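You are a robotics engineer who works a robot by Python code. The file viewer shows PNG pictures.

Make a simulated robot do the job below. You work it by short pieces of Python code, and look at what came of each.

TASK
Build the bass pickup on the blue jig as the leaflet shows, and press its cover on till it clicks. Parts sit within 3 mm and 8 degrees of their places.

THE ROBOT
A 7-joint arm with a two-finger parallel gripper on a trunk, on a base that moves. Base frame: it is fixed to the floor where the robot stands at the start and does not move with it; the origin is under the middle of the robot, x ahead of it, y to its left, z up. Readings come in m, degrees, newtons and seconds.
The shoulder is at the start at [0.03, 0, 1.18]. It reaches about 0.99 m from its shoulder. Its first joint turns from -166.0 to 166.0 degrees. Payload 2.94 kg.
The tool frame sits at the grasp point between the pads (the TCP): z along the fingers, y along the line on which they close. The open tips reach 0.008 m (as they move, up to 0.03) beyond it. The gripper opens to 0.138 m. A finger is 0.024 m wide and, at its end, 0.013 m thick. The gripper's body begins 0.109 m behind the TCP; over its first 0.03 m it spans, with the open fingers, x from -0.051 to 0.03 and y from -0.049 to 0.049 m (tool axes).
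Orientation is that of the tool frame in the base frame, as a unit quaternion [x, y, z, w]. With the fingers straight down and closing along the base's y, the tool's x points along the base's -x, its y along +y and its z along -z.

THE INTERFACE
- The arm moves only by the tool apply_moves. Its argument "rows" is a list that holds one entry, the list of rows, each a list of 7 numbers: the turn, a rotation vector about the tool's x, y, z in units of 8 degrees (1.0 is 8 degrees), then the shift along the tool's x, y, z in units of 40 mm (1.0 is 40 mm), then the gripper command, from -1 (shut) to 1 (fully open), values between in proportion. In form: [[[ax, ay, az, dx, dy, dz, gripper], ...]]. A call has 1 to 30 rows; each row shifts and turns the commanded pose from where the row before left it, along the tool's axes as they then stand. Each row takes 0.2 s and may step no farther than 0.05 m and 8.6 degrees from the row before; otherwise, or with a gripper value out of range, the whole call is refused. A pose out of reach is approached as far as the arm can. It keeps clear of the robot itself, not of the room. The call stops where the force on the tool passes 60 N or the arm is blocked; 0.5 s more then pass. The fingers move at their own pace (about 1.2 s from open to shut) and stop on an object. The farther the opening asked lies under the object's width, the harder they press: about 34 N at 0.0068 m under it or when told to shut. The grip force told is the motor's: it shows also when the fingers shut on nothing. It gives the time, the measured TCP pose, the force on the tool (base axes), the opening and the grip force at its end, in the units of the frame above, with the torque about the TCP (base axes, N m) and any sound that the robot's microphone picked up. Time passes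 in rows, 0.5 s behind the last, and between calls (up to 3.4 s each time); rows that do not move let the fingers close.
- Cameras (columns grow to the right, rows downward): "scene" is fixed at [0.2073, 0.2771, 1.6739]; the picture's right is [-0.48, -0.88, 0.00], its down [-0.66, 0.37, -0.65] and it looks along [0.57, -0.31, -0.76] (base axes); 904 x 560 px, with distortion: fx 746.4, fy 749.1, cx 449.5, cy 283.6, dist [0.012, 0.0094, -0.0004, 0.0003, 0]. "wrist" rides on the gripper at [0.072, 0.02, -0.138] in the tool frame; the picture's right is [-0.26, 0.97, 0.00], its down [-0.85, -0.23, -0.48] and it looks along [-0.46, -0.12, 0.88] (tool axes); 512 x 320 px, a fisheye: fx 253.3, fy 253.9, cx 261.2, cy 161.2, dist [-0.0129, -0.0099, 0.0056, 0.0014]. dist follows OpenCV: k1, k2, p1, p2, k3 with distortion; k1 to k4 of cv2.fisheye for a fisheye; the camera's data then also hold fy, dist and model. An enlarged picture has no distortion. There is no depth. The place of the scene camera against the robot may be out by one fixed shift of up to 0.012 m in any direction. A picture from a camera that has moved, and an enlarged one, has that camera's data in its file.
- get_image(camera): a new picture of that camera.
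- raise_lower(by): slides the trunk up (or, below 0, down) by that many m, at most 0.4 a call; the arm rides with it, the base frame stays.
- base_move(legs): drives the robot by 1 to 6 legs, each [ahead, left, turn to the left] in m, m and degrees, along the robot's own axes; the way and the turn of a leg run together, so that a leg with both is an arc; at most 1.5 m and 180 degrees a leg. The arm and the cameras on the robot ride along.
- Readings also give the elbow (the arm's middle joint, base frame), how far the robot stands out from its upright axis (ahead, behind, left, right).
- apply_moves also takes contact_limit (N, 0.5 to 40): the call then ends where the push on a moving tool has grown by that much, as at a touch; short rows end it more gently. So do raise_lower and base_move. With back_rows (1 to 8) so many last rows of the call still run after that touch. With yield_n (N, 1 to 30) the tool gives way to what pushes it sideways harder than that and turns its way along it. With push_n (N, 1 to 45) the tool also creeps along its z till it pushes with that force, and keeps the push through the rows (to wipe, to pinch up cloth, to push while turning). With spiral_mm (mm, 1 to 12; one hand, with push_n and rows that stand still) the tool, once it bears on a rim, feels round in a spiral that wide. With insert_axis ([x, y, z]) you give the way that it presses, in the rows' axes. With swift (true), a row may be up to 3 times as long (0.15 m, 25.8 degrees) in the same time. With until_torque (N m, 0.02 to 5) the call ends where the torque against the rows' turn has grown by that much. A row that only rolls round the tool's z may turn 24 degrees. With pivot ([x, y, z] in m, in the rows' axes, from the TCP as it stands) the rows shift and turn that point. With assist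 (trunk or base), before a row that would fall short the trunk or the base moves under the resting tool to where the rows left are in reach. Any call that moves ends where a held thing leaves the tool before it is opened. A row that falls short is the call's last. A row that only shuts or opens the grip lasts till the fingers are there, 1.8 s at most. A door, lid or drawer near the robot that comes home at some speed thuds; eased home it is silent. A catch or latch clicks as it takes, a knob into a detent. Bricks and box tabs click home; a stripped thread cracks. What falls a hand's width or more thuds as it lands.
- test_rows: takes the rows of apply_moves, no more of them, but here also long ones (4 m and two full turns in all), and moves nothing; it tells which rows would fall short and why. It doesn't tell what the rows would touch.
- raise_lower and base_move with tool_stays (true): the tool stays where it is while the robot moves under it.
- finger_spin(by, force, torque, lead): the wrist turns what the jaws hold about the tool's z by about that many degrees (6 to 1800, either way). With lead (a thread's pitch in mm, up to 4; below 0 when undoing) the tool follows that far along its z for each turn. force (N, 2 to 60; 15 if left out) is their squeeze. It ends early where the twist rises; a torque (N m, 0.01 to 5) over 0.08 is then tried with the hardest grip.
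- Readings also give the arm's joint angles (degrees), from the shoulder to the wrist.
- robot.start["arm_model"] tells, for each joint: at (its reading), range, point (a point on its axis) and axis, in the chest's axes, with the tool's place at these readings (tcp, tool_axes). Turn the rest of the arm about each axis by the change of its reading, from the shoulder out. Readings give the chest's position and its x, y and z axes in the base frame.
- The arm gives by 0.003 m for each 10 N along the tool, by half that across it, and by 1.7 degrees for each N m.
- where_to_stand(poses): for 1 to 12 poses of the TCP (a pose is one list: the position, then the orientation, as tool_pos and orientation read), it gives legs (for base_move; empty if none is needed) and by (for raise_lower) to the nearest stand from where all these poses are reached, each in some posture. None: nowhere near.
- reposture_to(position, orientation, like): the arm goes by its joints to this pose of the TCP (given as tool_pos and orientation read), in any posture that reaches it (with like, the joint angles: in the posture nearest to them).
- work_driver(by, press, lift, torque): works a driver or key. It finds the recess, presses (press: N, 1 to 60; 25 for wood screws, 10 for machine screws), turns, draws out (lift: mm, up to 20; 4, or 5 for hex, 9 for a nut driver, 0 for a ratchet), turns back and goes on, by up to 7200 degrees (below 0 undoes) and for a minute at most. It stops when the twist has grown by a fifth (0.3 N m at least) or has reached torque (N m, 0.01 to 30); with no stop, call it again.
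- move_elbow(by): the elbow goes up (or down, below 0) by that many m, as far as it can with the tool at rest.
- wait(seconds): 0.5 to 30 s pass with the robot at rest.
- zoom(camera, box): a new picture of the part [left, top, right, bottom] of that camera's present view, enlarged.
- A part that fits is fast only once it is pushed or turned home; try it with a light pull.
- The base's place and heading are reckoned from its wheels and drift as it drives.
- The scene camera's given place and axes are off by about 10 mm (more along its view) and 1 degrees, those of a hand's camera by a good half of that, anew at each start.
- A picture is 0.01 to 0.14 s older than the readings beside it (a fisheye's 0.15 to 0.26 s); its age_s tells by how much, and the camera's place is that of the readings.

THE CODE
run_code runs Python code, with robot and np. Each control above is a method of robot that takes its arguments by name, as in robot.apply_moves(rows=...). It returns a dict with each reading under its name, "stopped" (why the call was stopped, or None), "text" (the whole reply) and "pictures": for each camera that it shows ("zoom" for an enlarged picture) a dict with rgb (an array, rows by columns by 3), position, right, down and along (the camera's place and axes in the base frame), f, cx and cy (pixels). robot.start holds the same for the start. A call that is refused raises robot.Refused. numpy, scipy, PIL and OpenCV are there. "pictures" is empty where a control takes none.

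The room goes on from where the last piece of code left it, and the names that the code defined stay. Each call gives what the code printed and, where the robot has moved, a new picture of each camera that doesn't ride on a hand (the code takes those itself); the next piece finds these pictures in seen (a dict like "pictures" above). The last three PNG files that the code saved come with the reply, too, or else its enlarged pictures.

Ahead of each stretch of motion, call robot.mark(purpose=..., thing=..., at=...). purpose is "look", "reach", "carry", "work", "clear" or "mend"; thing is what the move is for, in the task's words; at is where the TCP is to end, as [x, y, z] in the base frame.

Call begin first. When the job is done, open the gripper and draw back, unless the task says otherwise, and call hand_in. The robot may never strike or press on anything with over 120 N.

Request:
begin()

```text
The code runs in /workdir/runs/start0.
time_s: 0.0
tool_pos: [0.3523, -0.0178, 1.216]
orientation: [0.0, 1.0, 0.0, 0.0]
force: [-0.6, 0.6, -0.8]
moment: [0.03, -0.01, -0.01]
gripper_width: 0.1378
gripper_force: 0.1
joint angles: [-7.5, -9.3, -9.4, 113.6, -1.6, 75.7, -1.4]
elbow: [0.0048, -0.0093, 1.54]
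trunk travel left (down, up): [-0.4, 0.054]
robot x, y, heading: [0.0034, -0.0018, 0.1]
stands out: [0.404, 0.283, 0.283, 0.283]
chest position: [0.0002, 0.0002, 1.1794]
chest axes: [[1.0, 0.0, 0.0], [0.0, 1.0, 0.0], [0.0, 0.0, 1.0]]
at 0 s; pictures: scene
```

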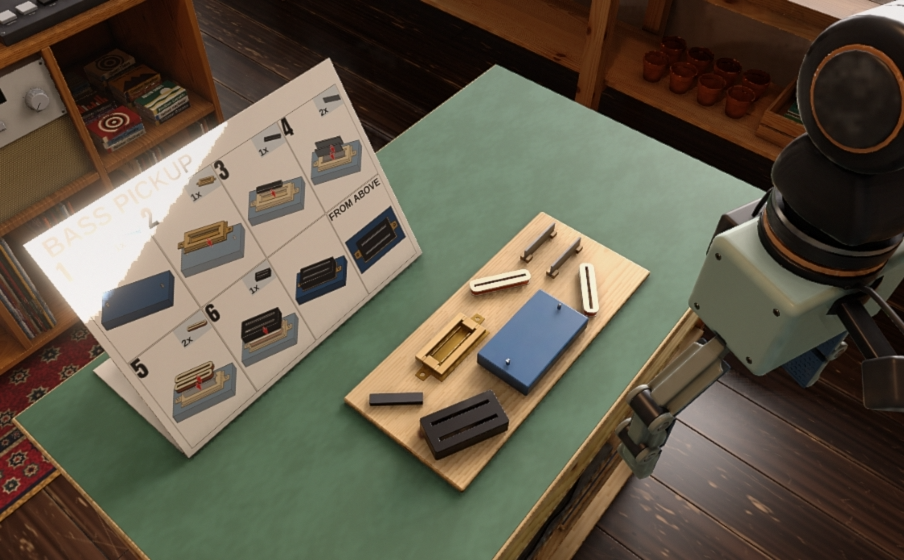

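```python
from PIL import Image
import cv2
def save(p,n):
    Image.fromarray(np.asarray(p['rgb']).astype(np.uint8)).save(n)
r=robot.zoom(camera='scene',box=[20,50,430,460]); print(r['text']); save(r['pictures']['zoom'],'a.png')
r=robot.zoom(camera='scene',box=[340,200,660,500]); save(r['pictures']['zoom'],'b.png'); print({k:v for k,v in r['pictures']['zoom'].items() if k!='rgb'}, r['pictures']['zoom']['rgb'].shape)
r=robot.get_image(camera='wrist'); save(r['pictures']['wrist'],'c.png');print({k:v for k,v in r['pictures']['wrist'].items() if k!='rgb'})
print(robot.start.keys()); print(robot.start['arm_model'])
```

```text
1.38 times; it has an f, cx and cy of its own
{'position': array([0.2073, 0.2771, 1.6739]), 'right': array([-0.4842, -0.875 ,  0.    ]), 'down': array([-0.6649,  0.368 , -0.65  ]), 'along': array([ 0.5687, -0.3147, -0.7599]), 'f': 1410.0, 'cx': 356.8, 'cy': 157.1, 'age_s': 0.104} (564, 904, 3)
{'position': array([2.8040e-01, 1.0000e-03, 1.3539e+00]), 'right': array([2.616e-01, 9.652e-01, 5.000e-04]), 'down': array([ 0.8488, -0.2302,  0.476 ]), 'along': array([ 0.4595, -0.1242, -0.8795]), 'f': 253.3, 'cx': 261.2, 'cy': 161.2, 'fy': 253.9, 'dist': array([-0.0129, -0.0099,  0.0056,  0.0014]), 'model': 'fisheye', 'age_s': 0.182}
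dict_keys(['stopped', 'text', 'time_s', 'tool_pos', 'orientation', 'force', 'moment', 'gripper_width', 'gripper_force', 'joint angles', 'elbow', 'trunk travel left (down, up)', 'robot x, y, heading', 'stands out', 'chest position', 'chest axes', 'pictures', 'arm_model'])
{'at': [-7.53, -9.34, -9.43, 113.55, -1.58, 75.66, -1.39], 'range': [[-164.0, 164.0], [-84.0, 118.0], [-147.0, 147.0], [2.0, 147.0], [-164.0, 164.0], [-115.0, 115.0], [-172.0, 172.0]], 'point': [[0.03, 0.0, -0.14], [0.03, 0.0, 0.0], [0.0126, -0.0023, 0.1066], [0.0058, -0.0089, 0.3607], [0.1228, -0.0126, 0.3661], [0.3533, -0.0182, 0.3072], [0.3533, -0.0182, 0.2372]], 'axis': [[0.0, 0.0, -1.0], [-0.1311, 0.9914, 0.0], [-0.1609, -0.0213, 0.9867], [0.031, 0.9992, 0.0266], [0.9686, -0.0234, -0.2476], [0.0242, 0.9997, 0.0], [0.0, 0.0, -1.0]], 'slides': [False, False, False, False, False, False, False], 'tcp': [0.3533, -0.0182, 0.0352], 'tool_axes': [[-1.0, -0.0001, 0.0], [-0.0001, 1.0, 0.0], [0.0, 0.0, -1.0]]}
at 0 s; pictures: a.png, b.png, c.png
```

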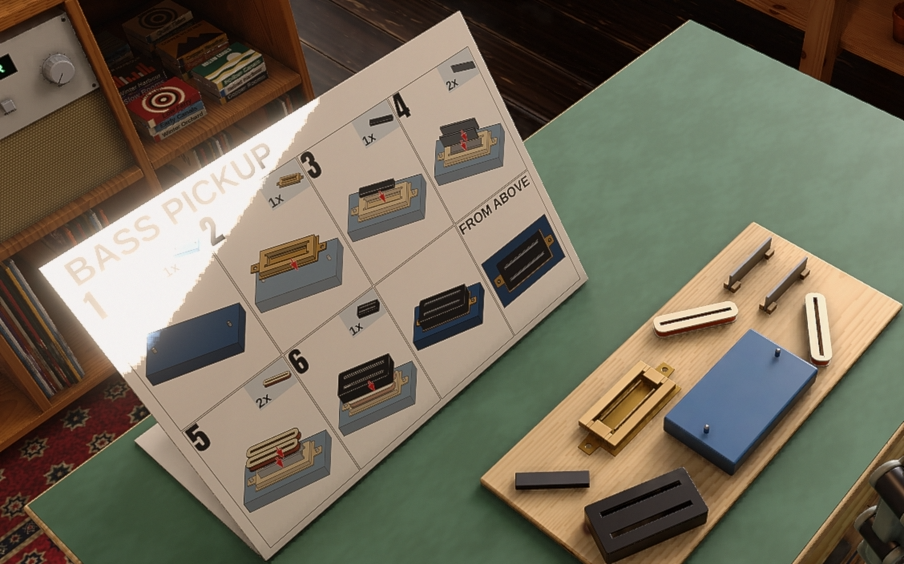

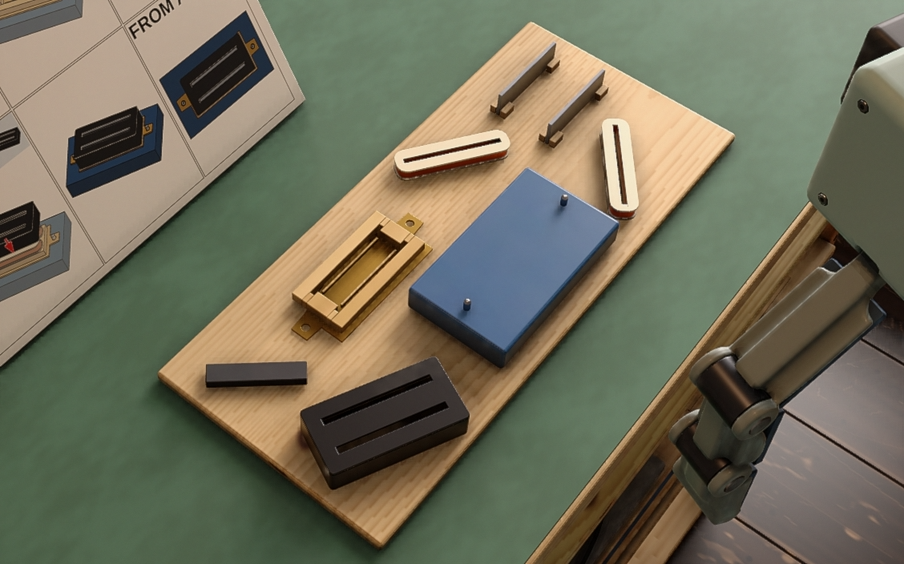

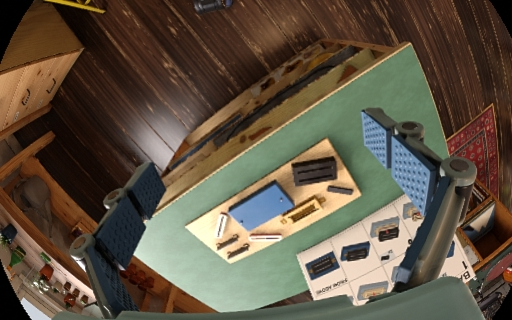

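```python
def Z(box,n,cam='scene'):
    r=robot.zoom(camera=cam,box=box); p=r['pictures']['zoom']; save(p,n); return p
Z([160,160,310,285],'a.png')
Z([240,80,390,225],'b.png')
Z([130,300,310,430],'c.png')
```

```text
at 0 s; pictures: a.png, b.png, c.png
```

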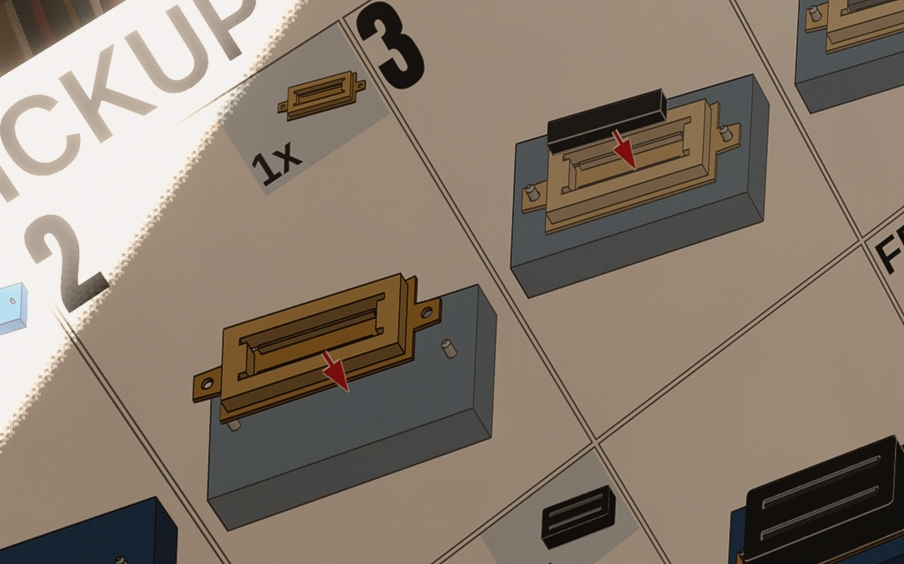

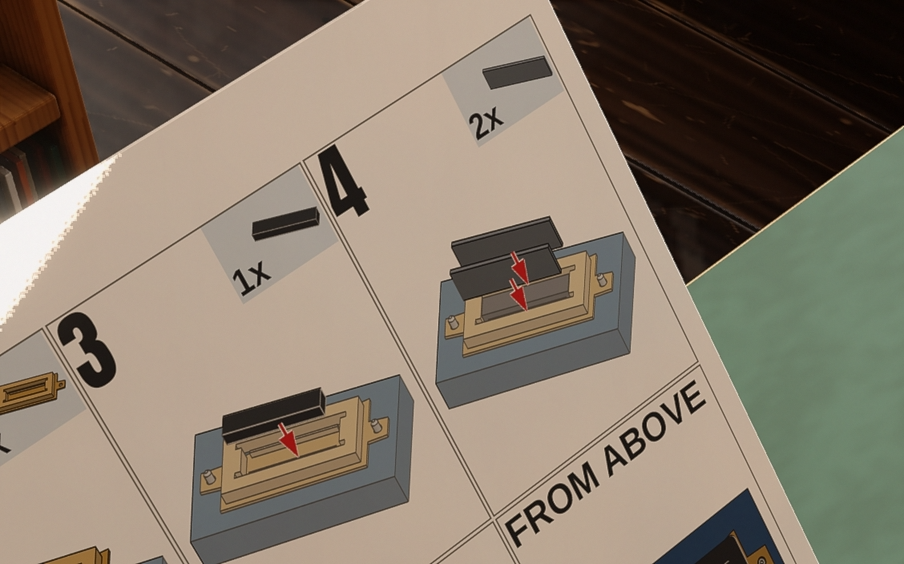

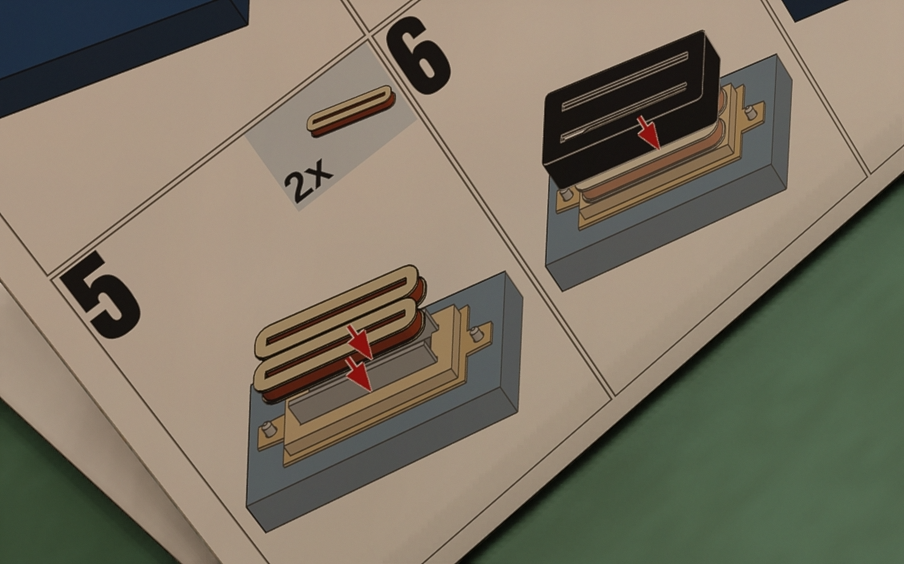

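```python
Z([280,190,420,315],'a.png')
Z([400,300,520,385],'b.png')
Z([490,205,620,300],'c.png')
```

```text
at 0 s; pictures: a.png, b.png, c.png
```

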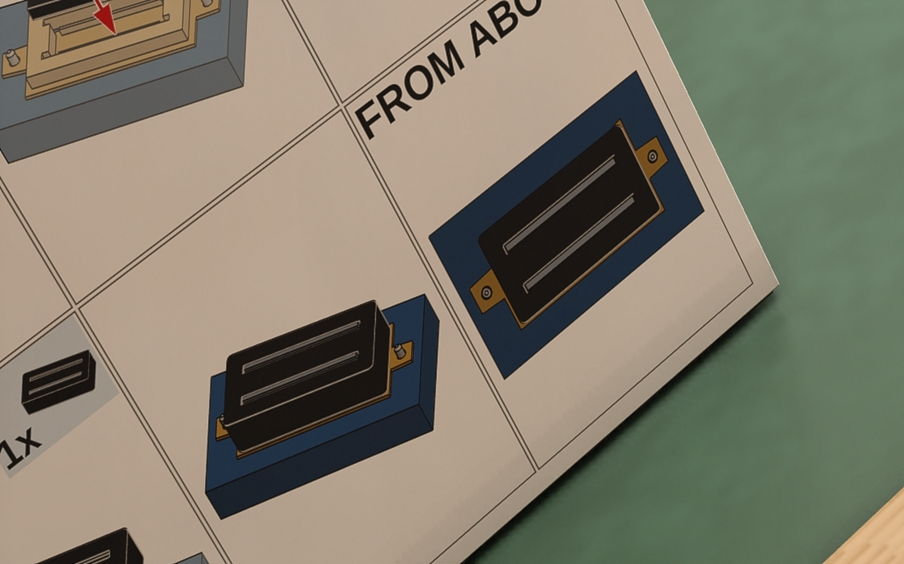

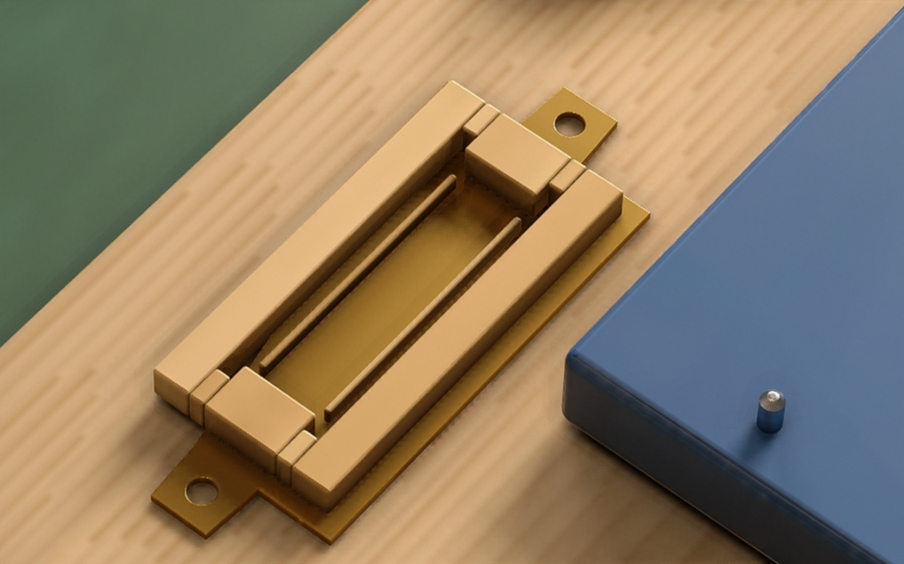

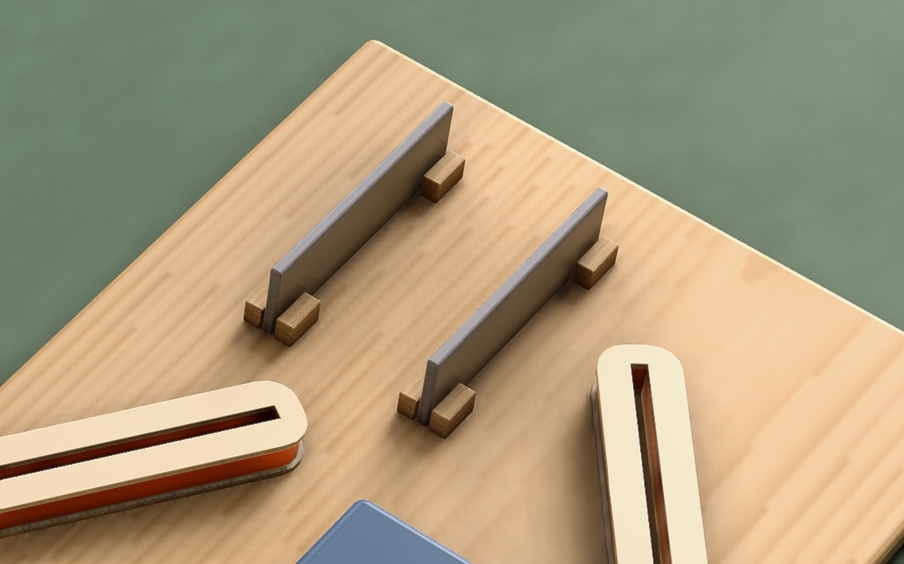

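```python
Z([465,280,605,400],'a.png')
Z([360,375,520,470],'b.png')
p=Z([180,130,370,270],'c.png','wrist'); print({k:v for k,v in p.items() if k!='rgb'},p['rgb'].shape)
```

```text
{'position': array([2.8040e-01, 1.0000e-03, 1.3539e+00]), 'right': array([2.616e-01, 9.652e-01, 5.000e-04]), 'down': array([ 0.8488, -0.2302,  0.476 ]), 'along': array([ 0.4595, -0.1242, -0.8795]), 'f': 600.9, 'cx': 214.4, 'cy': 147.1, 'age_s': 0.182} (512, 512, 3)
at 0 s; pictures: a.png, b.png, c.png
```

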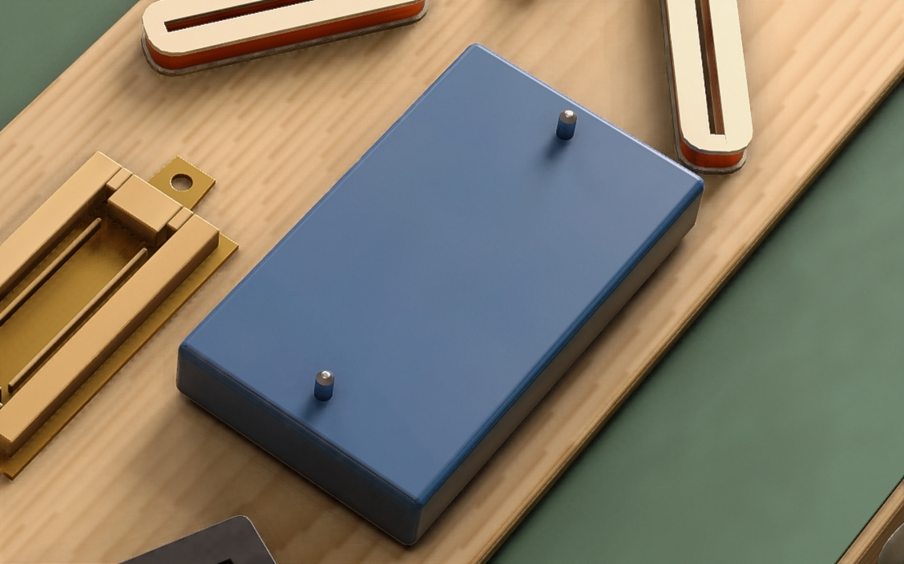

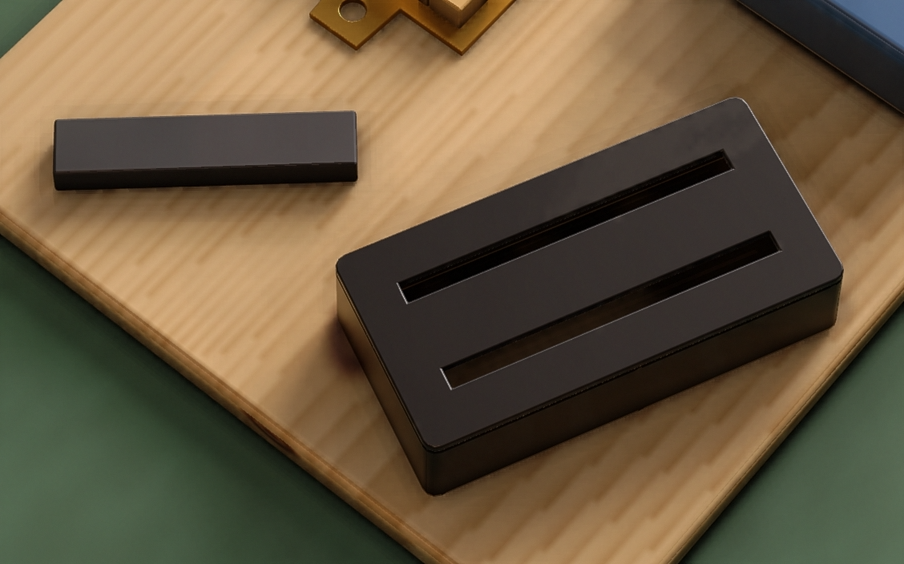

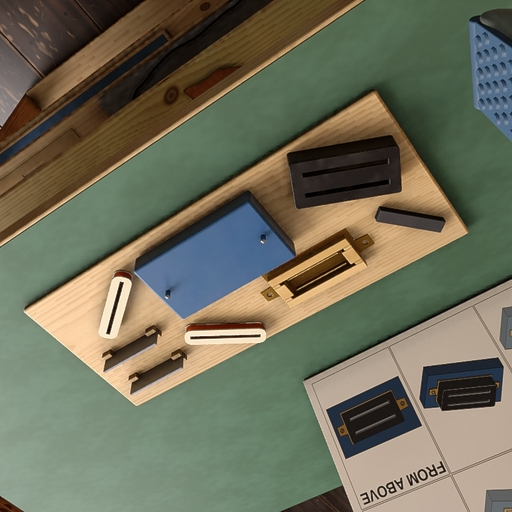

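```python
import pickle, os
from scipy.spatial.transform import Rotation as Rot
from scipy.optimize import least_squares
np.set_printoptions(precision=4,suppress=True,linewidth=150)
PICS={}
state={'pos':np.array(robot.start['tool_pos']),'q':np.array(robot.start['orientation'])}
def ZZ(name,box,cam='scene',show=None):
    r=robot.zoom(camera=cam,box=[float(b) for b in box]); p=dict(r['pictures']['zoom']); p['cam']=cam
    p['tpos']=state['pos'].copy(); p['tq']=state['q'].copy(); p['box']=box
    PICS[name]=p
    if show: save(p,show)
    return p
def ray(p,uv):
    d=p['right']*(uv[0]-p['cx'])/p['f']+p['down']*(uv[1]-p['cy'])/p['f']+p['along']
    return np.array(p['position']),d/np.linalg.norm(d)
def tri(rs):
    A=np.zeros((3,3));b=np.zeros(3)
    for o,d in rs:
        M=np.eye(3)-np.outer(d,d);A+=M;b+=M@o
    x=np.linalg.solve(A,b)
    return x,[np.linalg.norm(np.cross(x-o,d)) for o,d in rs]
s=ZZ('s0',[340,200,660,500]); w=ZZ('w0',[180,130,370,270],'wrist')
pts={'pinA':((467,301),(263,238)),'pinB':((564,198),(167,295)),'b1':((160,375),(468,232)),'b2':((380,545),(376,90)),'b3':((735,135),(24,311)),'b4':((531,22),(136,405)),
'holeA':((307,325),(364,241)),'holeB':((411,222),(269,295))}
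for k,(a,b) in pts.items():
    print(k,*tri([ray(s,a),ray(w,b)]))
print(robot.start['text'])
r=robot.zoom(camera='wrist',box=[220,170,330,240]); print(r['text'], r.keys())
```

```text
pinA [ 0.6443 -0.0496  0.8817] [np.float64(0.006809063040681813), np.float64(0.006809063040681881)]
pinB [ 0.6979 -0.1663  0.8682] [np.float64(0.0045562848042873805), np.float64(0.004556284804287569)]
b1 [0.7047 0.1516 0.8623] [np.float64(0.005464442578294164), np.float64(0.005464442578294051)]
b2 [0.5248 0.0831 0.8666] [np.float64(0.007004594415716968), np.float64(0.007004594415717018)]
b3 [ 0.7221 -0.3582  0.8119] [np.float64(0.002585085678674146), np.float64(0.0025850856786742474)]
b4 [ 0.898  -0.2738  0.8289] [np.float64(0.0034464099824473753), np.float64(0.003446409982447257)]
holeA [0.6923 0.0477 0.8597] [np.float64(0.007135413744584446), np.float64(0.007135413744584416)]
holeB [ 0.7422 -0.0635  0.8522] [np.float64(0.0054443068806983765), np.float64(0.0054443068806983765)]
time_s: 0.0
tool_pos: [0.3523, -0.0178, 1.216]
orientation: [0.0, 1.0, 0.0, 0.0]
force: [-0.6, 0.6, -0.8]
moment: [0.03, -0.01, -0.01]
gripper_width: 0.1378
gripper_force: 0.1
joint angles: [-7.5, -9.3, -9.4, 113.6, -1.6, 75.7, -1.4]
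elbow: [0.0048, -0.0093, 1.54]
trunk travel left (down, up): [-0.4, 0.054]
robot x, y, heading: [0.0034, -0.0018, 0.1]
stands out: [0.404, 0.283, 0.283, 0.283]
chest position: [0.0002, 0.0002, 1.1794]
chest axes: [[1.0, 0.0, 0.0], [0.0, 1.0, 0.0], [0.0, 0.0, 1.0]]
4.40 times; it has an f, cx and cy of its own dict_keys(['stopped', 'text', '4.40 times; it has an f, cx and cy of its own', 'pictures'])
at 0 s; pictures: 014_zoom.png, 015_zoom.png, 016_zoom.png
```

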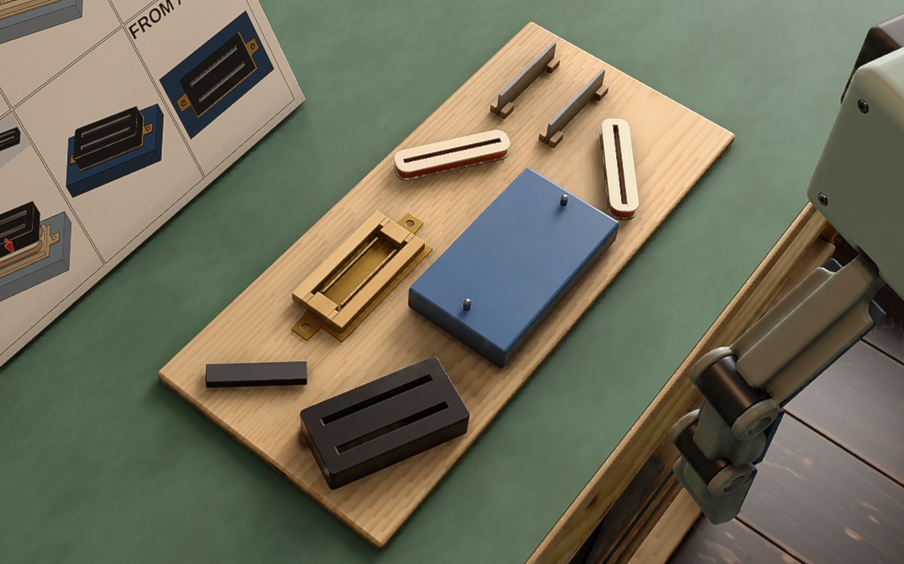

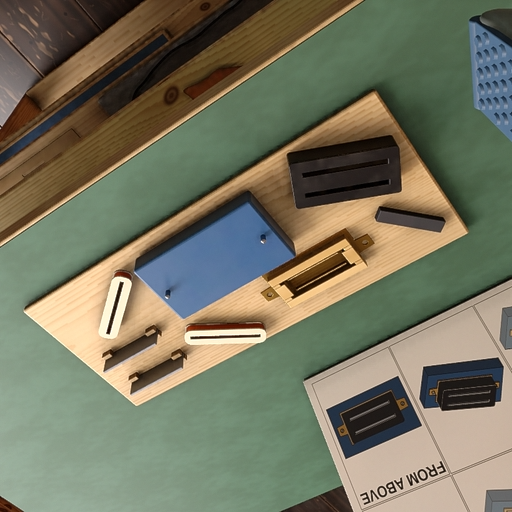

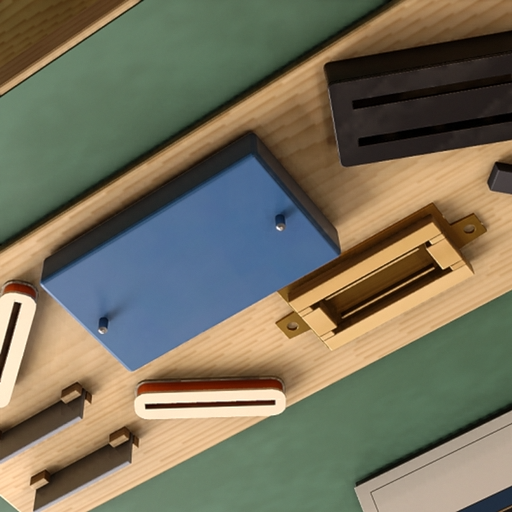

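```python
# tiles of scene at ~6x
tiles={'sA':[335,370,485,464],'sB':[400,400,550,494],'sC':[400,295,550,389],'sD':[465,280,615,374],'sE':[460,205,610,299],'sF':[520,235,670,329],'sG':[465,320,615,414]}
for k,b in tiles.items():
    p=ZZ(k,b); print(k,p['f'],p['cx'],p['cy'],p['rgb'].shape)
wt={'w0A':[280,130,365,215],'w0B':[250,165,335,250],'w0C':[215,165,300,250],'w0D':[180,190,265,275]}
for k,b in wt.items():
    p=ZZ(k,b,'wrist'); print(k,p['f'],p['cx'],p['cy'],p['rgb'].shape)
def mont(names,fn,cols=2):
    ims=[PICS[n]['rgb'] for n in names]
    h=max(i.shape[0] for i in ims);w=max(i.shape[1] for i in ims)
    rows=(len(ims)+cols-1)//cols
    M=np.zeros((rows*h,cols*w,3),np.uint8)
    for i,im in enumerate(ims):
        M[(i//cols)*h:(i//cols)*h+im.shape[0],(i%cols)*w:(i%cols)*w+im.shape[1]]=im
    Image.fromarray(M).save(fn)
mont(list(wt),'a.png')
```

```text
sA 4499.6 690.0 -518.8 (564, 904, 3)
sB 4499.6 298.5 -698.8 (564, 904, 3)
sC 4497.8 298.3 -68.7 (564, 904, 3)
sD 4495.8 -92.7 21.6 (564, 904, 3)
sE 4499.6 -63.2 471.7 (564, 904, 3)
sF 4495.8 -423.4 291.5 (564, 904, 3)
sG 4499.6 -93.2 -218.8 (564, 904, 3)
w0A 1389.4 -103.6 187.8 (512, 512, 3)
w0B 1413.3 66.4 -21.5 (512, 512, 3)
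w0C 1442.3 278.7 -21.9 (512, 512, 3)
w0D 1316.8 482.0 -150.3 (512, 512, 3)
at 0 s; pictures: a.png
```

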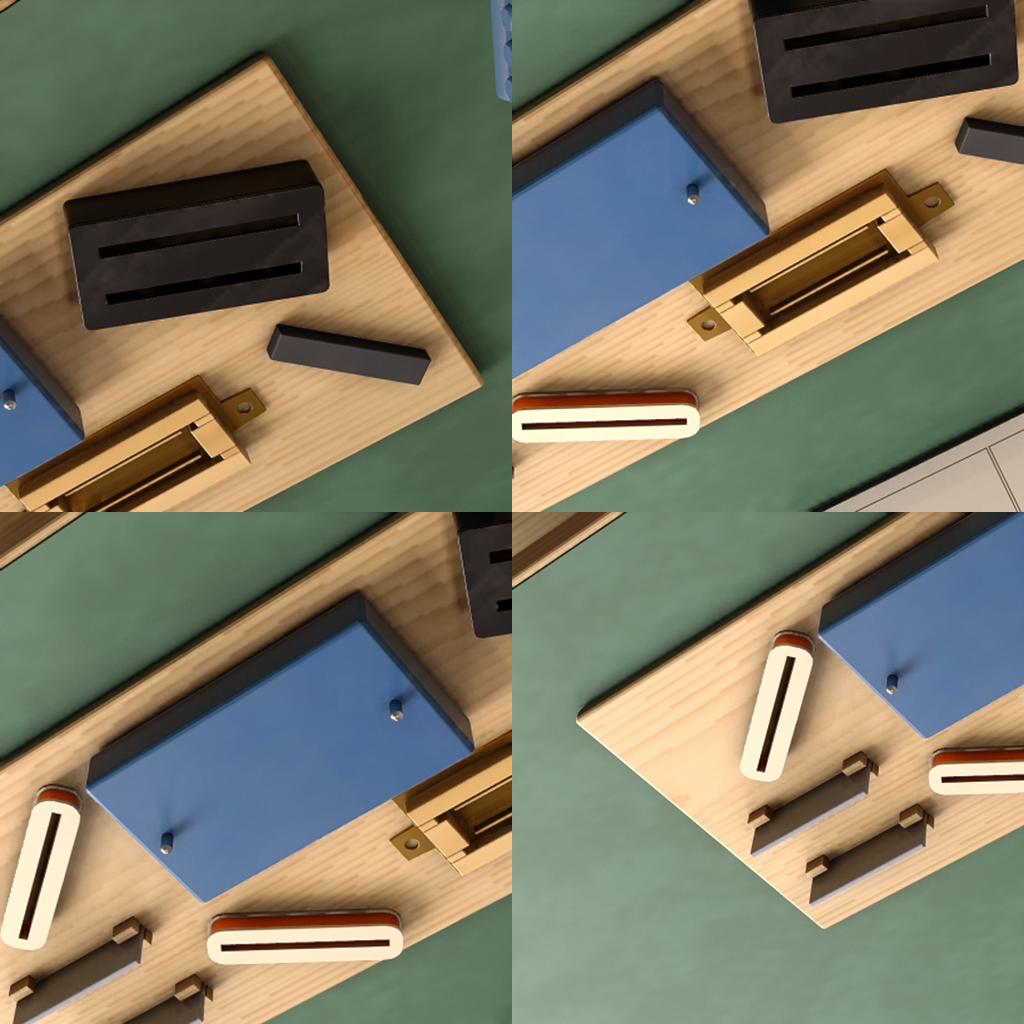

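```python
mont(['sA','sB'],'a.png',1); mont(['sC','sD'],'b.png',1); mont(['sE','sF'],'c.png',1)
```

```text
at 0 s; pictures: a.png, b.png, c.png
```

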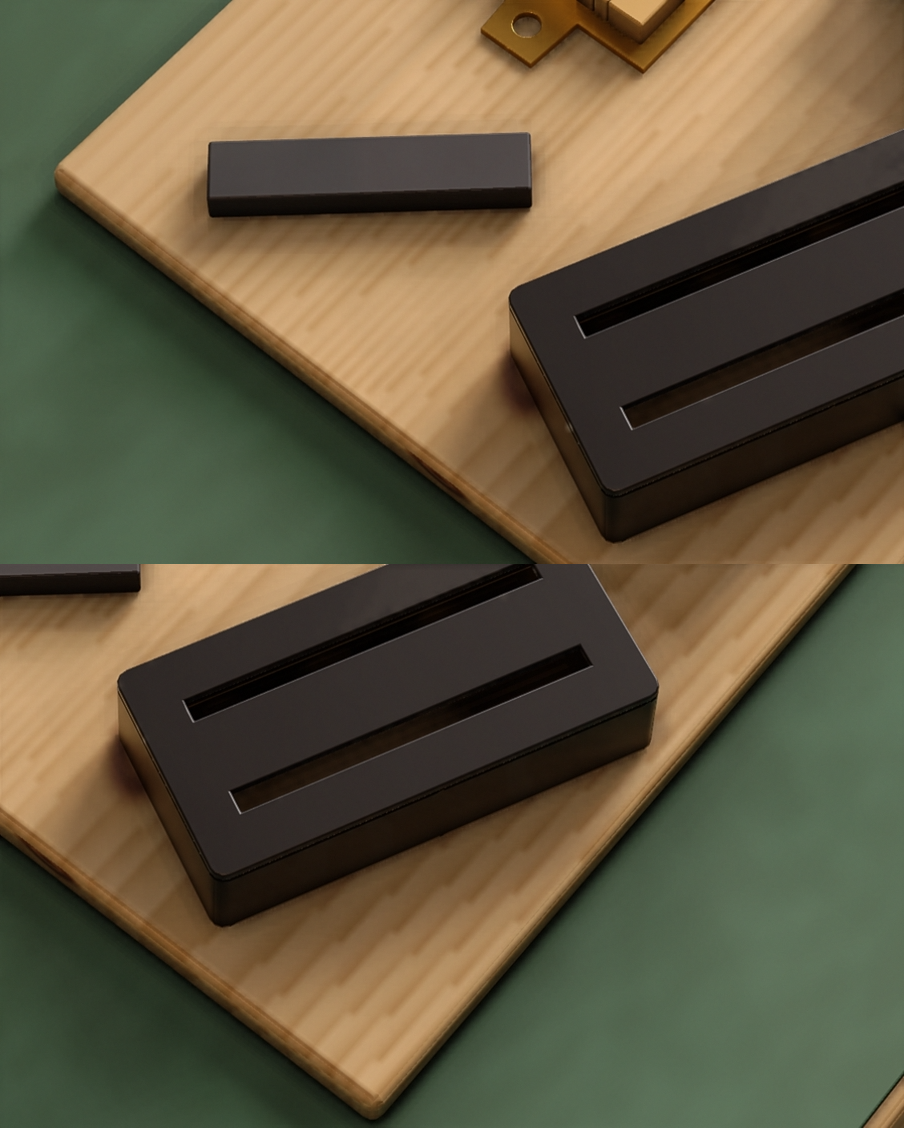

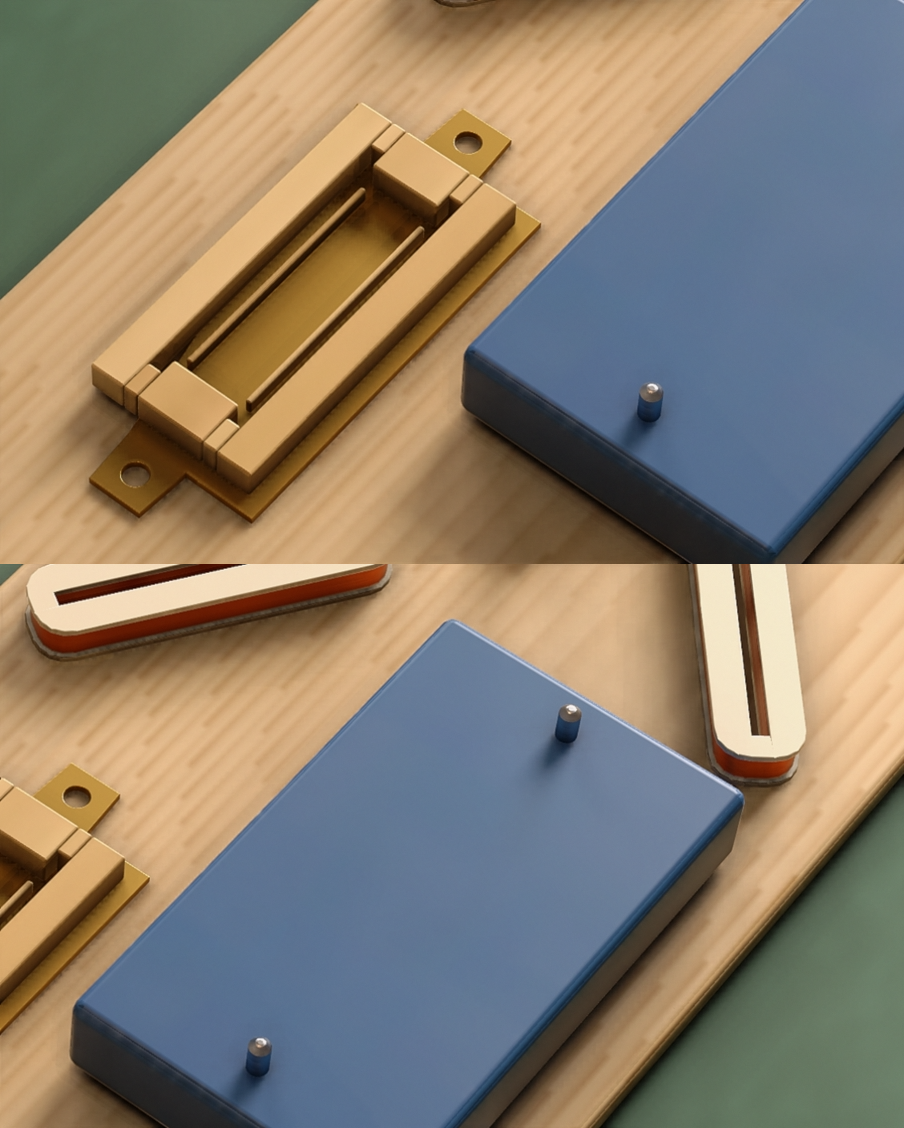

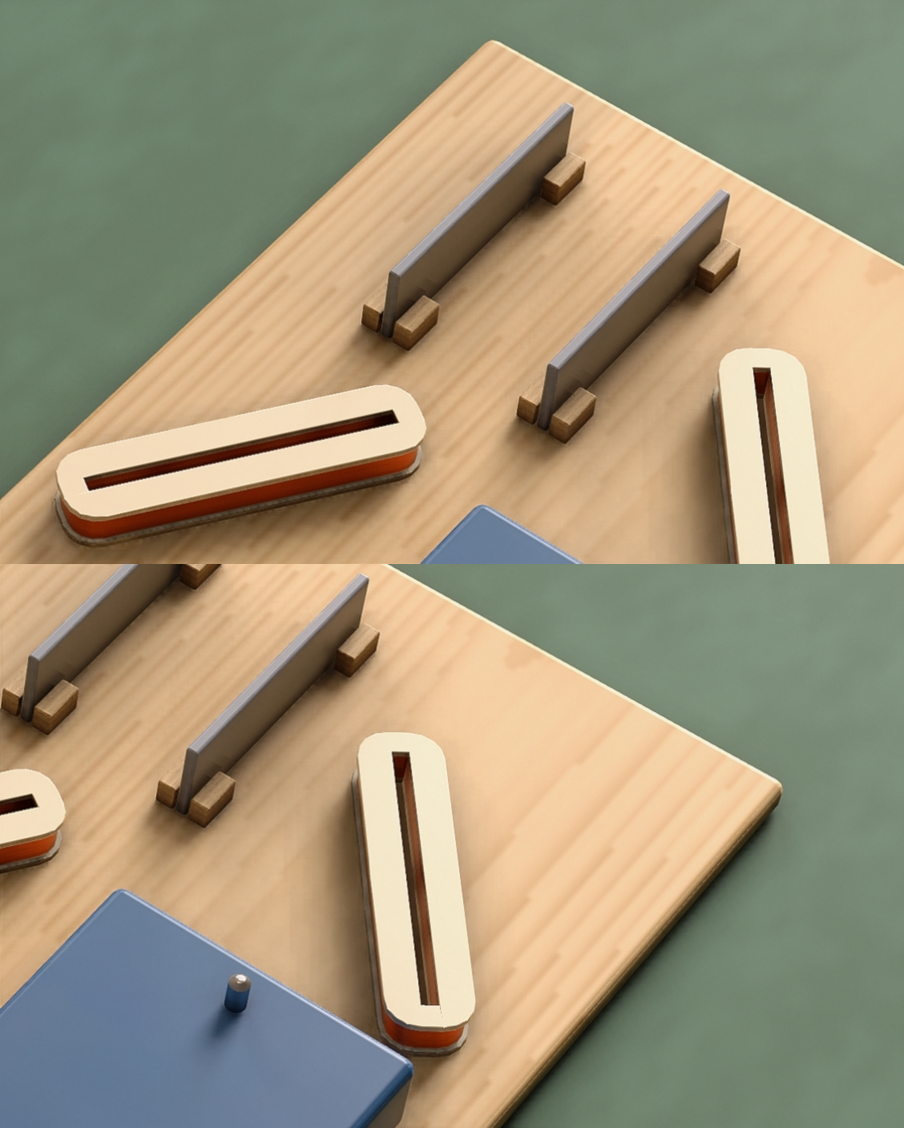

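```python
# ---------- parameter store and bundle adjustment
P={}; PRI={}
def par(n,v,s): P[n]=v; PRI[n]=(v,s)
for i in 'xyz':
    par('sc_t'+i,0,0.008); par('sc_r'+i,0,np.radians(0.7)); par('wc_t'+i,0,0.004); par('wc_r'+i,0,np.radians(0.4))
par('zb',0.85,0.1)
def obj(n,x,y,yaw,z=None):
    par(n+'_x',x,.1);par(n+'_y',y,.1);par(n+'_a',np.radians(yaw),.5)
obj('jig',.67,-.11,-65);obj('base',.72,-.01,-65);obj('cov',.6,.05,-95);obj('mag',.68,.09,-115);obj('c1',.78,-.14,-100);obj('c2',.7,-.23,-30);obj('bl1',.83,-.23,-65);obj('bl2',.79,-.25,-65);obj('brd',.71,-.1,-65)
D=dict(jigH=.022,jigL=.15,jigW=.09,pinD=.125,pinH=.01,plT=.0015,tabL=.14,tabW=.018,plL=.108,plW=.058,frL=.1,frW=.05,frH=.011,
 covH=.028,slL=.075,slW=.006,slD=.02,magL=.07,magW=.016,magH=.008,coH=.012,csL=.075,csW=.005,blL=.072,blH=.028,blT=.003,brL=.47,brW=.19,ebW=.018,ebU=.036)
for k,v in D.items(): par(k,v,.02)
def W(P,o,u,v,z):
    a=P[o+'_a'];c,s=np.cos(a),np.sin(a)
    return np.array([P[o+'_x']+c*u-s*v,P[o+'_y']+s*u+c*v,P['zb']+z])
def cam(P,p):
    R=np.array([p['right'],p['down'],p['along']]).T; o=np.array(p['position'])
    U,_,Vt=np.linalg.svd(R);R=U@Vt
    if p['cam']=='scene':
        return o+np.array([P['sc_t'+i] for i in 'xyz']),Rot.from_rotvec([P['sc_r'+i] for i in 'xyz']).as_matrix()@R
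    T=Rot.from_quat(p['tq']).as_matrix()
    o=o+T@np.array([P['wc_t'+i] for i in 'xyz']); R=Rot.from_rotvec(T@np.array([P['wc_r'+i] for i in 'xyz'])).as_matrix()@R
    g=p.get('view')
    if g and g+'_tx' in P:
        o=o+np.array([P[g+'_t'+i] for i in 'xyz']); R=Rot.from_rotvec([P[g+'_r'+i] for i in 'xyz']).as_matrix()@R
    return o,R
def proj(P,p,X,c=None):
    o,R=c or cam(P,p); d=(np.asarray(X)-o)@R
    return np.stack([p['f']*d[...,0]/d[...,2]+p['cx'],p['f']*d[...,1]/d[...,2]+p['cy']],-1)
def cray(p,uv):
    o,R=cam(P,PICS[p] if isinstance(p,str) else p); p=PICS[p] if isinstance(p,str) else p
    d=R@np.array([(uv[0]-p['cx'])/p['f'],(uv[1]-p['cy'])/p['f'],1]); return o,d/np.linalg.norm(d)
def onz(p,uv,z):
    o,d=cray(p,uv); return o+d*(z-o[2])/d[2]
def feat(P,f):
    t=f[0]
    if t=='pin': return W(P,'jig',f[1]*P['pinD']/2,0,P['jigH']+P['pinH'])
    if t=='jigc': return W(P,'jig',f[1]*P['jigL']/2,f[2]*P['jigW']/2,P['jigH'])
    if t=='hole': return W(P,'base',f[1]*P['pinD']/2,0,P['plT'])
    if t=='tab': return W(P,'base',f[1]*P['tabL']/2,f[2]*P['tabW']/2,P['plT'])
    if t=='pl': return W(P,'base',f[1]*P['plL']/2,f[2]*P['plW']/2,P['plT'])
    if t=='fr': return W(P,'base',f[1]*P['frL']/2,f[2]*P['frW']/2,P['frH'])
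    if t=='eb': return W(P,'base',f[1]*P['ebU'],f[2]*P['ebW']/2,P['frH'])
    if t=='slot': return W(P,'cov',f[1]*P['slL']/2,f[2]*(P['slD']/2+f[3]*P['slW']/2),P['covH'])
    if t=='mag': return W(P,'mag',f[1]*P['magL']/2,f[2]*P['magW']/2,f[3]*P['magH'])
    if t in('c1','c2'): return W(P,t,f[1]*P['csL']/2,f[2]*P['csW']/2,P['coH'])
    if t in('bl1','bl2'): return W(P,t,f[1]*P['blL']/2,f[2]*P['blT']/2,f[3]*P['blH'])
    if t=='brd': return W(P,'brd',f[1]*P['brL']/2,f[2]*P['brW']/2,0)
    if t=='fn': return f[1](P)
OBS=[]
def ob(pic,f,u,v,s=1.0,off=(0,0)): OBS.append((pic,f,(u-off[0],v-off[1]),s))
def solve(free=None,verbose=True,thr=2.0):
    ks=free or list(P)
    sc=np.array([PRI[k][1] for k in ks])
    def res(x,raw=False):
        Q=dict(P);Q.update(zip(ks,x)); cs={}; r=[]
        for pic,f,uv,s in OBS:
            if pic not in cs: cs[pic]=cam(Q,PICS[pic])
            r.append((proj(Q,PICS[pic],feat(Q,f),cs[pic])-uv)/(1 if raw else s))
        if raw: return np.array(r)
        return np.concatenate([np.ravel(r),[(Q[k]-PRI[k][0])/PRI[k][1] for k in ks]])
    S=least_squares(res,[P[k] for k in ks],x_scale=sc,loss='soft_l1',f_scale=2)
    P.update(zip(ks,S.x)); sd=dict(zip(ks,np.sqrt(np.diag(np.linalg.inv(S.jac.T@S.jac)))))
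    R=res(S.x,True)
    if verbose:
        print('rms',np.sqrt((R**2).mean()))
        for o,r in zip(OBS,R):
            if np.linalg.norm(r)>thr*o[3]: print('  ',o[0],o[1],r.round(1))
    return sd
def showP(sd,keys=None):
    out=[]
    for k in keys or P:
        ang=k.endswith('_a') or '_r' in k
        m=180/np.pi if ang else 1000
        out.append(f"{k}={P[k]*m:.2f}({sd.get(k,0)*m:.2f})")
    print('  '.join(out))
o2=(0,564)
ob('sA',('slot',-1,1,1),574,315);ob('sA',('slot',-1,1,-1),585,338);ob('sA',('slot',-1,-1,-1),620,406);ob('sA',('slot',-1,-1,1),632,429)
ob('sB',('slot',1,-1,-1),581,644,off=o2);ob('sB',('slot',1,-1,1),593,665,off=o2);ob('sB',('slot',1,1,-1),543,577,off=o2)
for f,u,v in [((-1,-1,1),298,213),((-1,-1,-1),299,225),((1,-1,1),99,246),((1,-1,-1),100,258),((-1,1,-1),301,262),((-1,1,1),302,274),((1,1,-1),106,293),((1,1,1),107,305)]: ob('w0A',('slot',)+f,u,v)
for f,u,v in [((-1,1,1),209,142),((1,1,1),530,132),((1,-1,1),532,188),((-1,-1,1),208,198),((-1,-1,0),209,217),((1,-1,0),532,207)]: ob('sA',('mag',)+f,u,v,1.5)
for f,u,v in [((-1,1,1),421,385),((-1,-1,1),431,359),((1,1,1),272,360),((1,-1,1),282,334)]: ob('w0A',('mag',)+f,u,v,1.5)
ob('sA',('brd',-1,1),54,172,4);ob('sB',('brd',-1,-1),374,1108,4,o2);ob('sE',('brd',1,1),492,38,4);ob('sF',('brd',1,-1),785,786,4,o2)
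ob('w0A',('brd',-1,1),485,386,3);ob('w0A',('brd',-1,-1),264,57,3);ob('w0D',('brd',1,-1),575,720,3,(512,512));ob('w0D',('brd',1,1),823,930,3,(512,512))
for f,u,v in [(('hole',-1),135,474),(('hole',1),468,143),(('tab',-1,1),89,480),(('tab',-1,-1),138,514),(('tab',1,1),463,109),(('tab',1,-1),511,140),(('pl',-1,-1),251,518),(('pl',1,-1),541,223),
 (('fr',-1,1),92,364),(('fr',1,1),361,102),(('fr',1,-1),516,204),(('fr',-1,-1),251,476),(('eb',-1,1),175,361),(('eb',-1,-1),238,405),(('eb',1,1),375,165),(('eb',1,-1),437,207),(('pin',-1),652,387)]: ob('sC',f,u,v)
for f,u,v in [(('hole',-1),932,201),(('hole',1),709,325),(('tab',-1,1),955,203),(('tab',-1,-1),938,181),(('tab',1,1),702,341),(('tab',1,-1),686,319),(('pl',-1,-1),887,168),(('fr',-1,1),938,259),(('fr',1,1),756,356),(('pin',-1),693,201)]: ob('w0B',f,u,v,1,(512,0))
ob('sD',('pin',1),571,709,1,o2);ob('sD',('pin',-1),260,1042,1,o2)
ob('w0C',('pin',-1),396,717,1,(0,512));ob('w0C',('pin',1),166,850,1,(0,512))
ob('sD',('jigc',1,1),451,617,3,o2);ob('sD',('jigc',1,-1),746,797,3,o2);ob('sD',('jigc',-1,1),73,1005,3,o2);ob('sC',('jigc',-1,-1),775,558,3)
for f,u,v in [((1,1),203,904),((1,-1),85,790),((-1,1),475,749),((-1,-1),360,619)]: ob('w0C',('jigc',)+f,u,v,2,(0,512))
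for f,u,v in [((-1,1),84,477),((-1,-1),88,491),((1,1),394,409),((1,-1),399,423)]: ob('sE',('c1',)+f,u,v)
for f,u,v in [((-1,-1),389,939),((-1,1),389,946),((1,-1),221,944),((1,1),221,951)]: ob('w0C',('c1',)+f,u,v,1,(0,512))
for f,u,v in [((1,1),391,752),((1,-1),409,752),((-1,1),422,1005),((-1,-1),440,1005)]: ob('sF',('c2',)+f,u,v,1,o2)
for f,u,v in [((-1,-1),787,657),((-1,1),795,658),((1,-1),757,771),((1,1),765,772)]: ob('w0D',('c2',)+f,u,v,1,(512,512))
ob('sE',('bl1',-1,0,1),395,273,1.5);ob('sE',('bl1',1,0,1),570,104,1.5);ob('sE',('bl2',-1,0,1),553,366,1.5);ob('sE',('bl2',1,0,1),726,192,1.5)
ob('sE',('bl1',-1,0,0),387,335,2);ob('sE',('bl2',-1,0,0),542,428,2)
ob('w0D',('bl2',1,0,1),753,854,1.5,(512,512));ob('w0D',('bl2',-1,0,1),869,793,1.5,(512,512));ob('w0D',('bl1',1,0,1),811,903,1.5,(512,512));ob('w0D',('bl1',-1,0,1),925,845,1.5,(512,512))
sd=solve(); showP(sd)
```

```text
rms 0.9521185469543796
   w0B ('tab', 1, -1) [0.2 3. ]
   w0B ('fr', 1, 1) [ 2.3 -0.9]
sc_tx=0.92(4.38)  sc_rx=-0.41(0.25)  wc_tx=-0.06(3.60)  wc_rx=-0.07(0.22)  sc_ty=8.94(6.55)  sc_ry=0.92(0.19)  wc_ty=-2.20(3.97)  wc_ry=-0.12(0.21)  sc_tz=4.25(6.49)  sc_rz=-0.18(0.35)  wc_tz=1.06(3.85)  wc_rz=-0.09(0.35)  zb=865.21(11.35)  jig_x=651.87(8.30)  jig_y=-100.67(5.70)  jig_a=-68.50(0.37)  base_x=702.76(9.13)  base_y=-4.88(5.17)  base_a=-68.42(0.37)  cov_x=587.97(7.18)  cov_y=41.07(4.70)  cov_a=-93.87(0.38)  mag_x=662.22(8.43)  mag_y=95.88(4.99)  mag_a=-116.56(0.44)  c1_x=761.88(10.28)  c1_y=-117.40(6.22)  c1_a=-102.78(0.46)  c2_x=691.76(9.14)  c2_y=-220.08(7.41)  c2_a=-30.58(0.38)  bl1_x=796.45(10.97)  bl1_y=-206.57(7.42)  bl1_a=-68.72(0.54)  bl2_x=753.84(10.22)  bl2_y=-223.06(7.56)  bl2_a=-68.88(0.52)  brd_x=687.49(8.92)  brd_y=-84.68(5.81)  brd_a=-68.53(0.37)  jigH=21.00(1.31)  jigL=140.19(2.81)  jigW=80.29(1.65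)  pinD=115.96(2.27)  pinH=10.21(0.51)  plT=-0.06(0.87)  tabL=130.38(2.54)  tabW=13.85(0.35)  plL=101.60(2.01)  plW=52.21(1.07)  frL=92.95(1.82)  frW=44.49(0.89)  frH=8.14(0.89)  covH=21.09(1.22)  slL=77.71(1.50)  slW=5.45(0.19)  slD=22.22(0.46)  magL=66.61(1.30)  magW=13.37(0.41)  magH=7.75(0.57)  coH=9.96(1.10)  csL=76.63(1.51)  csW=4.19(0.19)  blL=73.78(1.53)  blH=22.20(0.71)  blT=3.00(20.00)  brL=434.02(8.52)  brW=191.06(3.76)  ebW=17.77(0.42)  ebU=34.48(0.68)
at 0 s; pictures: none, as the robot has not moved
```

```python
def Rtool(th):  # yaw th (deg) from the start orientation, fingers down
    return Rot.from_euler('z',th,degrees=True)*Rot.from_quat([0,1,0,0])
def pose(x,y,z,th): return [float(x),float(y),float(z)]+[float(a) for a in Rtool(th).as_quat()]
poses=[pose(.703,-.005,.875,-68),pose(.652,-.1,.89,-68),pose(.662,.096,.875,-117),pose(.796,-.207,.88,-69),pose(.796,-.207,1.0,-69),pose(.762,-.117,.875,-13),pose(.692,-.22,.875,59),pose(.588,.041,.875,-94)]
print(robot.where_to_stand(poses=poses)['text'])
p=robot.get_image(camera='wrist')['pictures']['wrist']; Image.fromarray(p['rgb']).resize((1280,800),Image.BICUBIC).save('a.png')
ZZ('t1',[40,0,300,200],'wrist','b.png')
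sc=ZZ('t2',[450,150,904,560],'scene','c.png')
```

```text
legs: [[0.225, -0.225, 0.0]]
by: 0.0
at 0 s; pictures: scene, a.png, b.png, c.png
```

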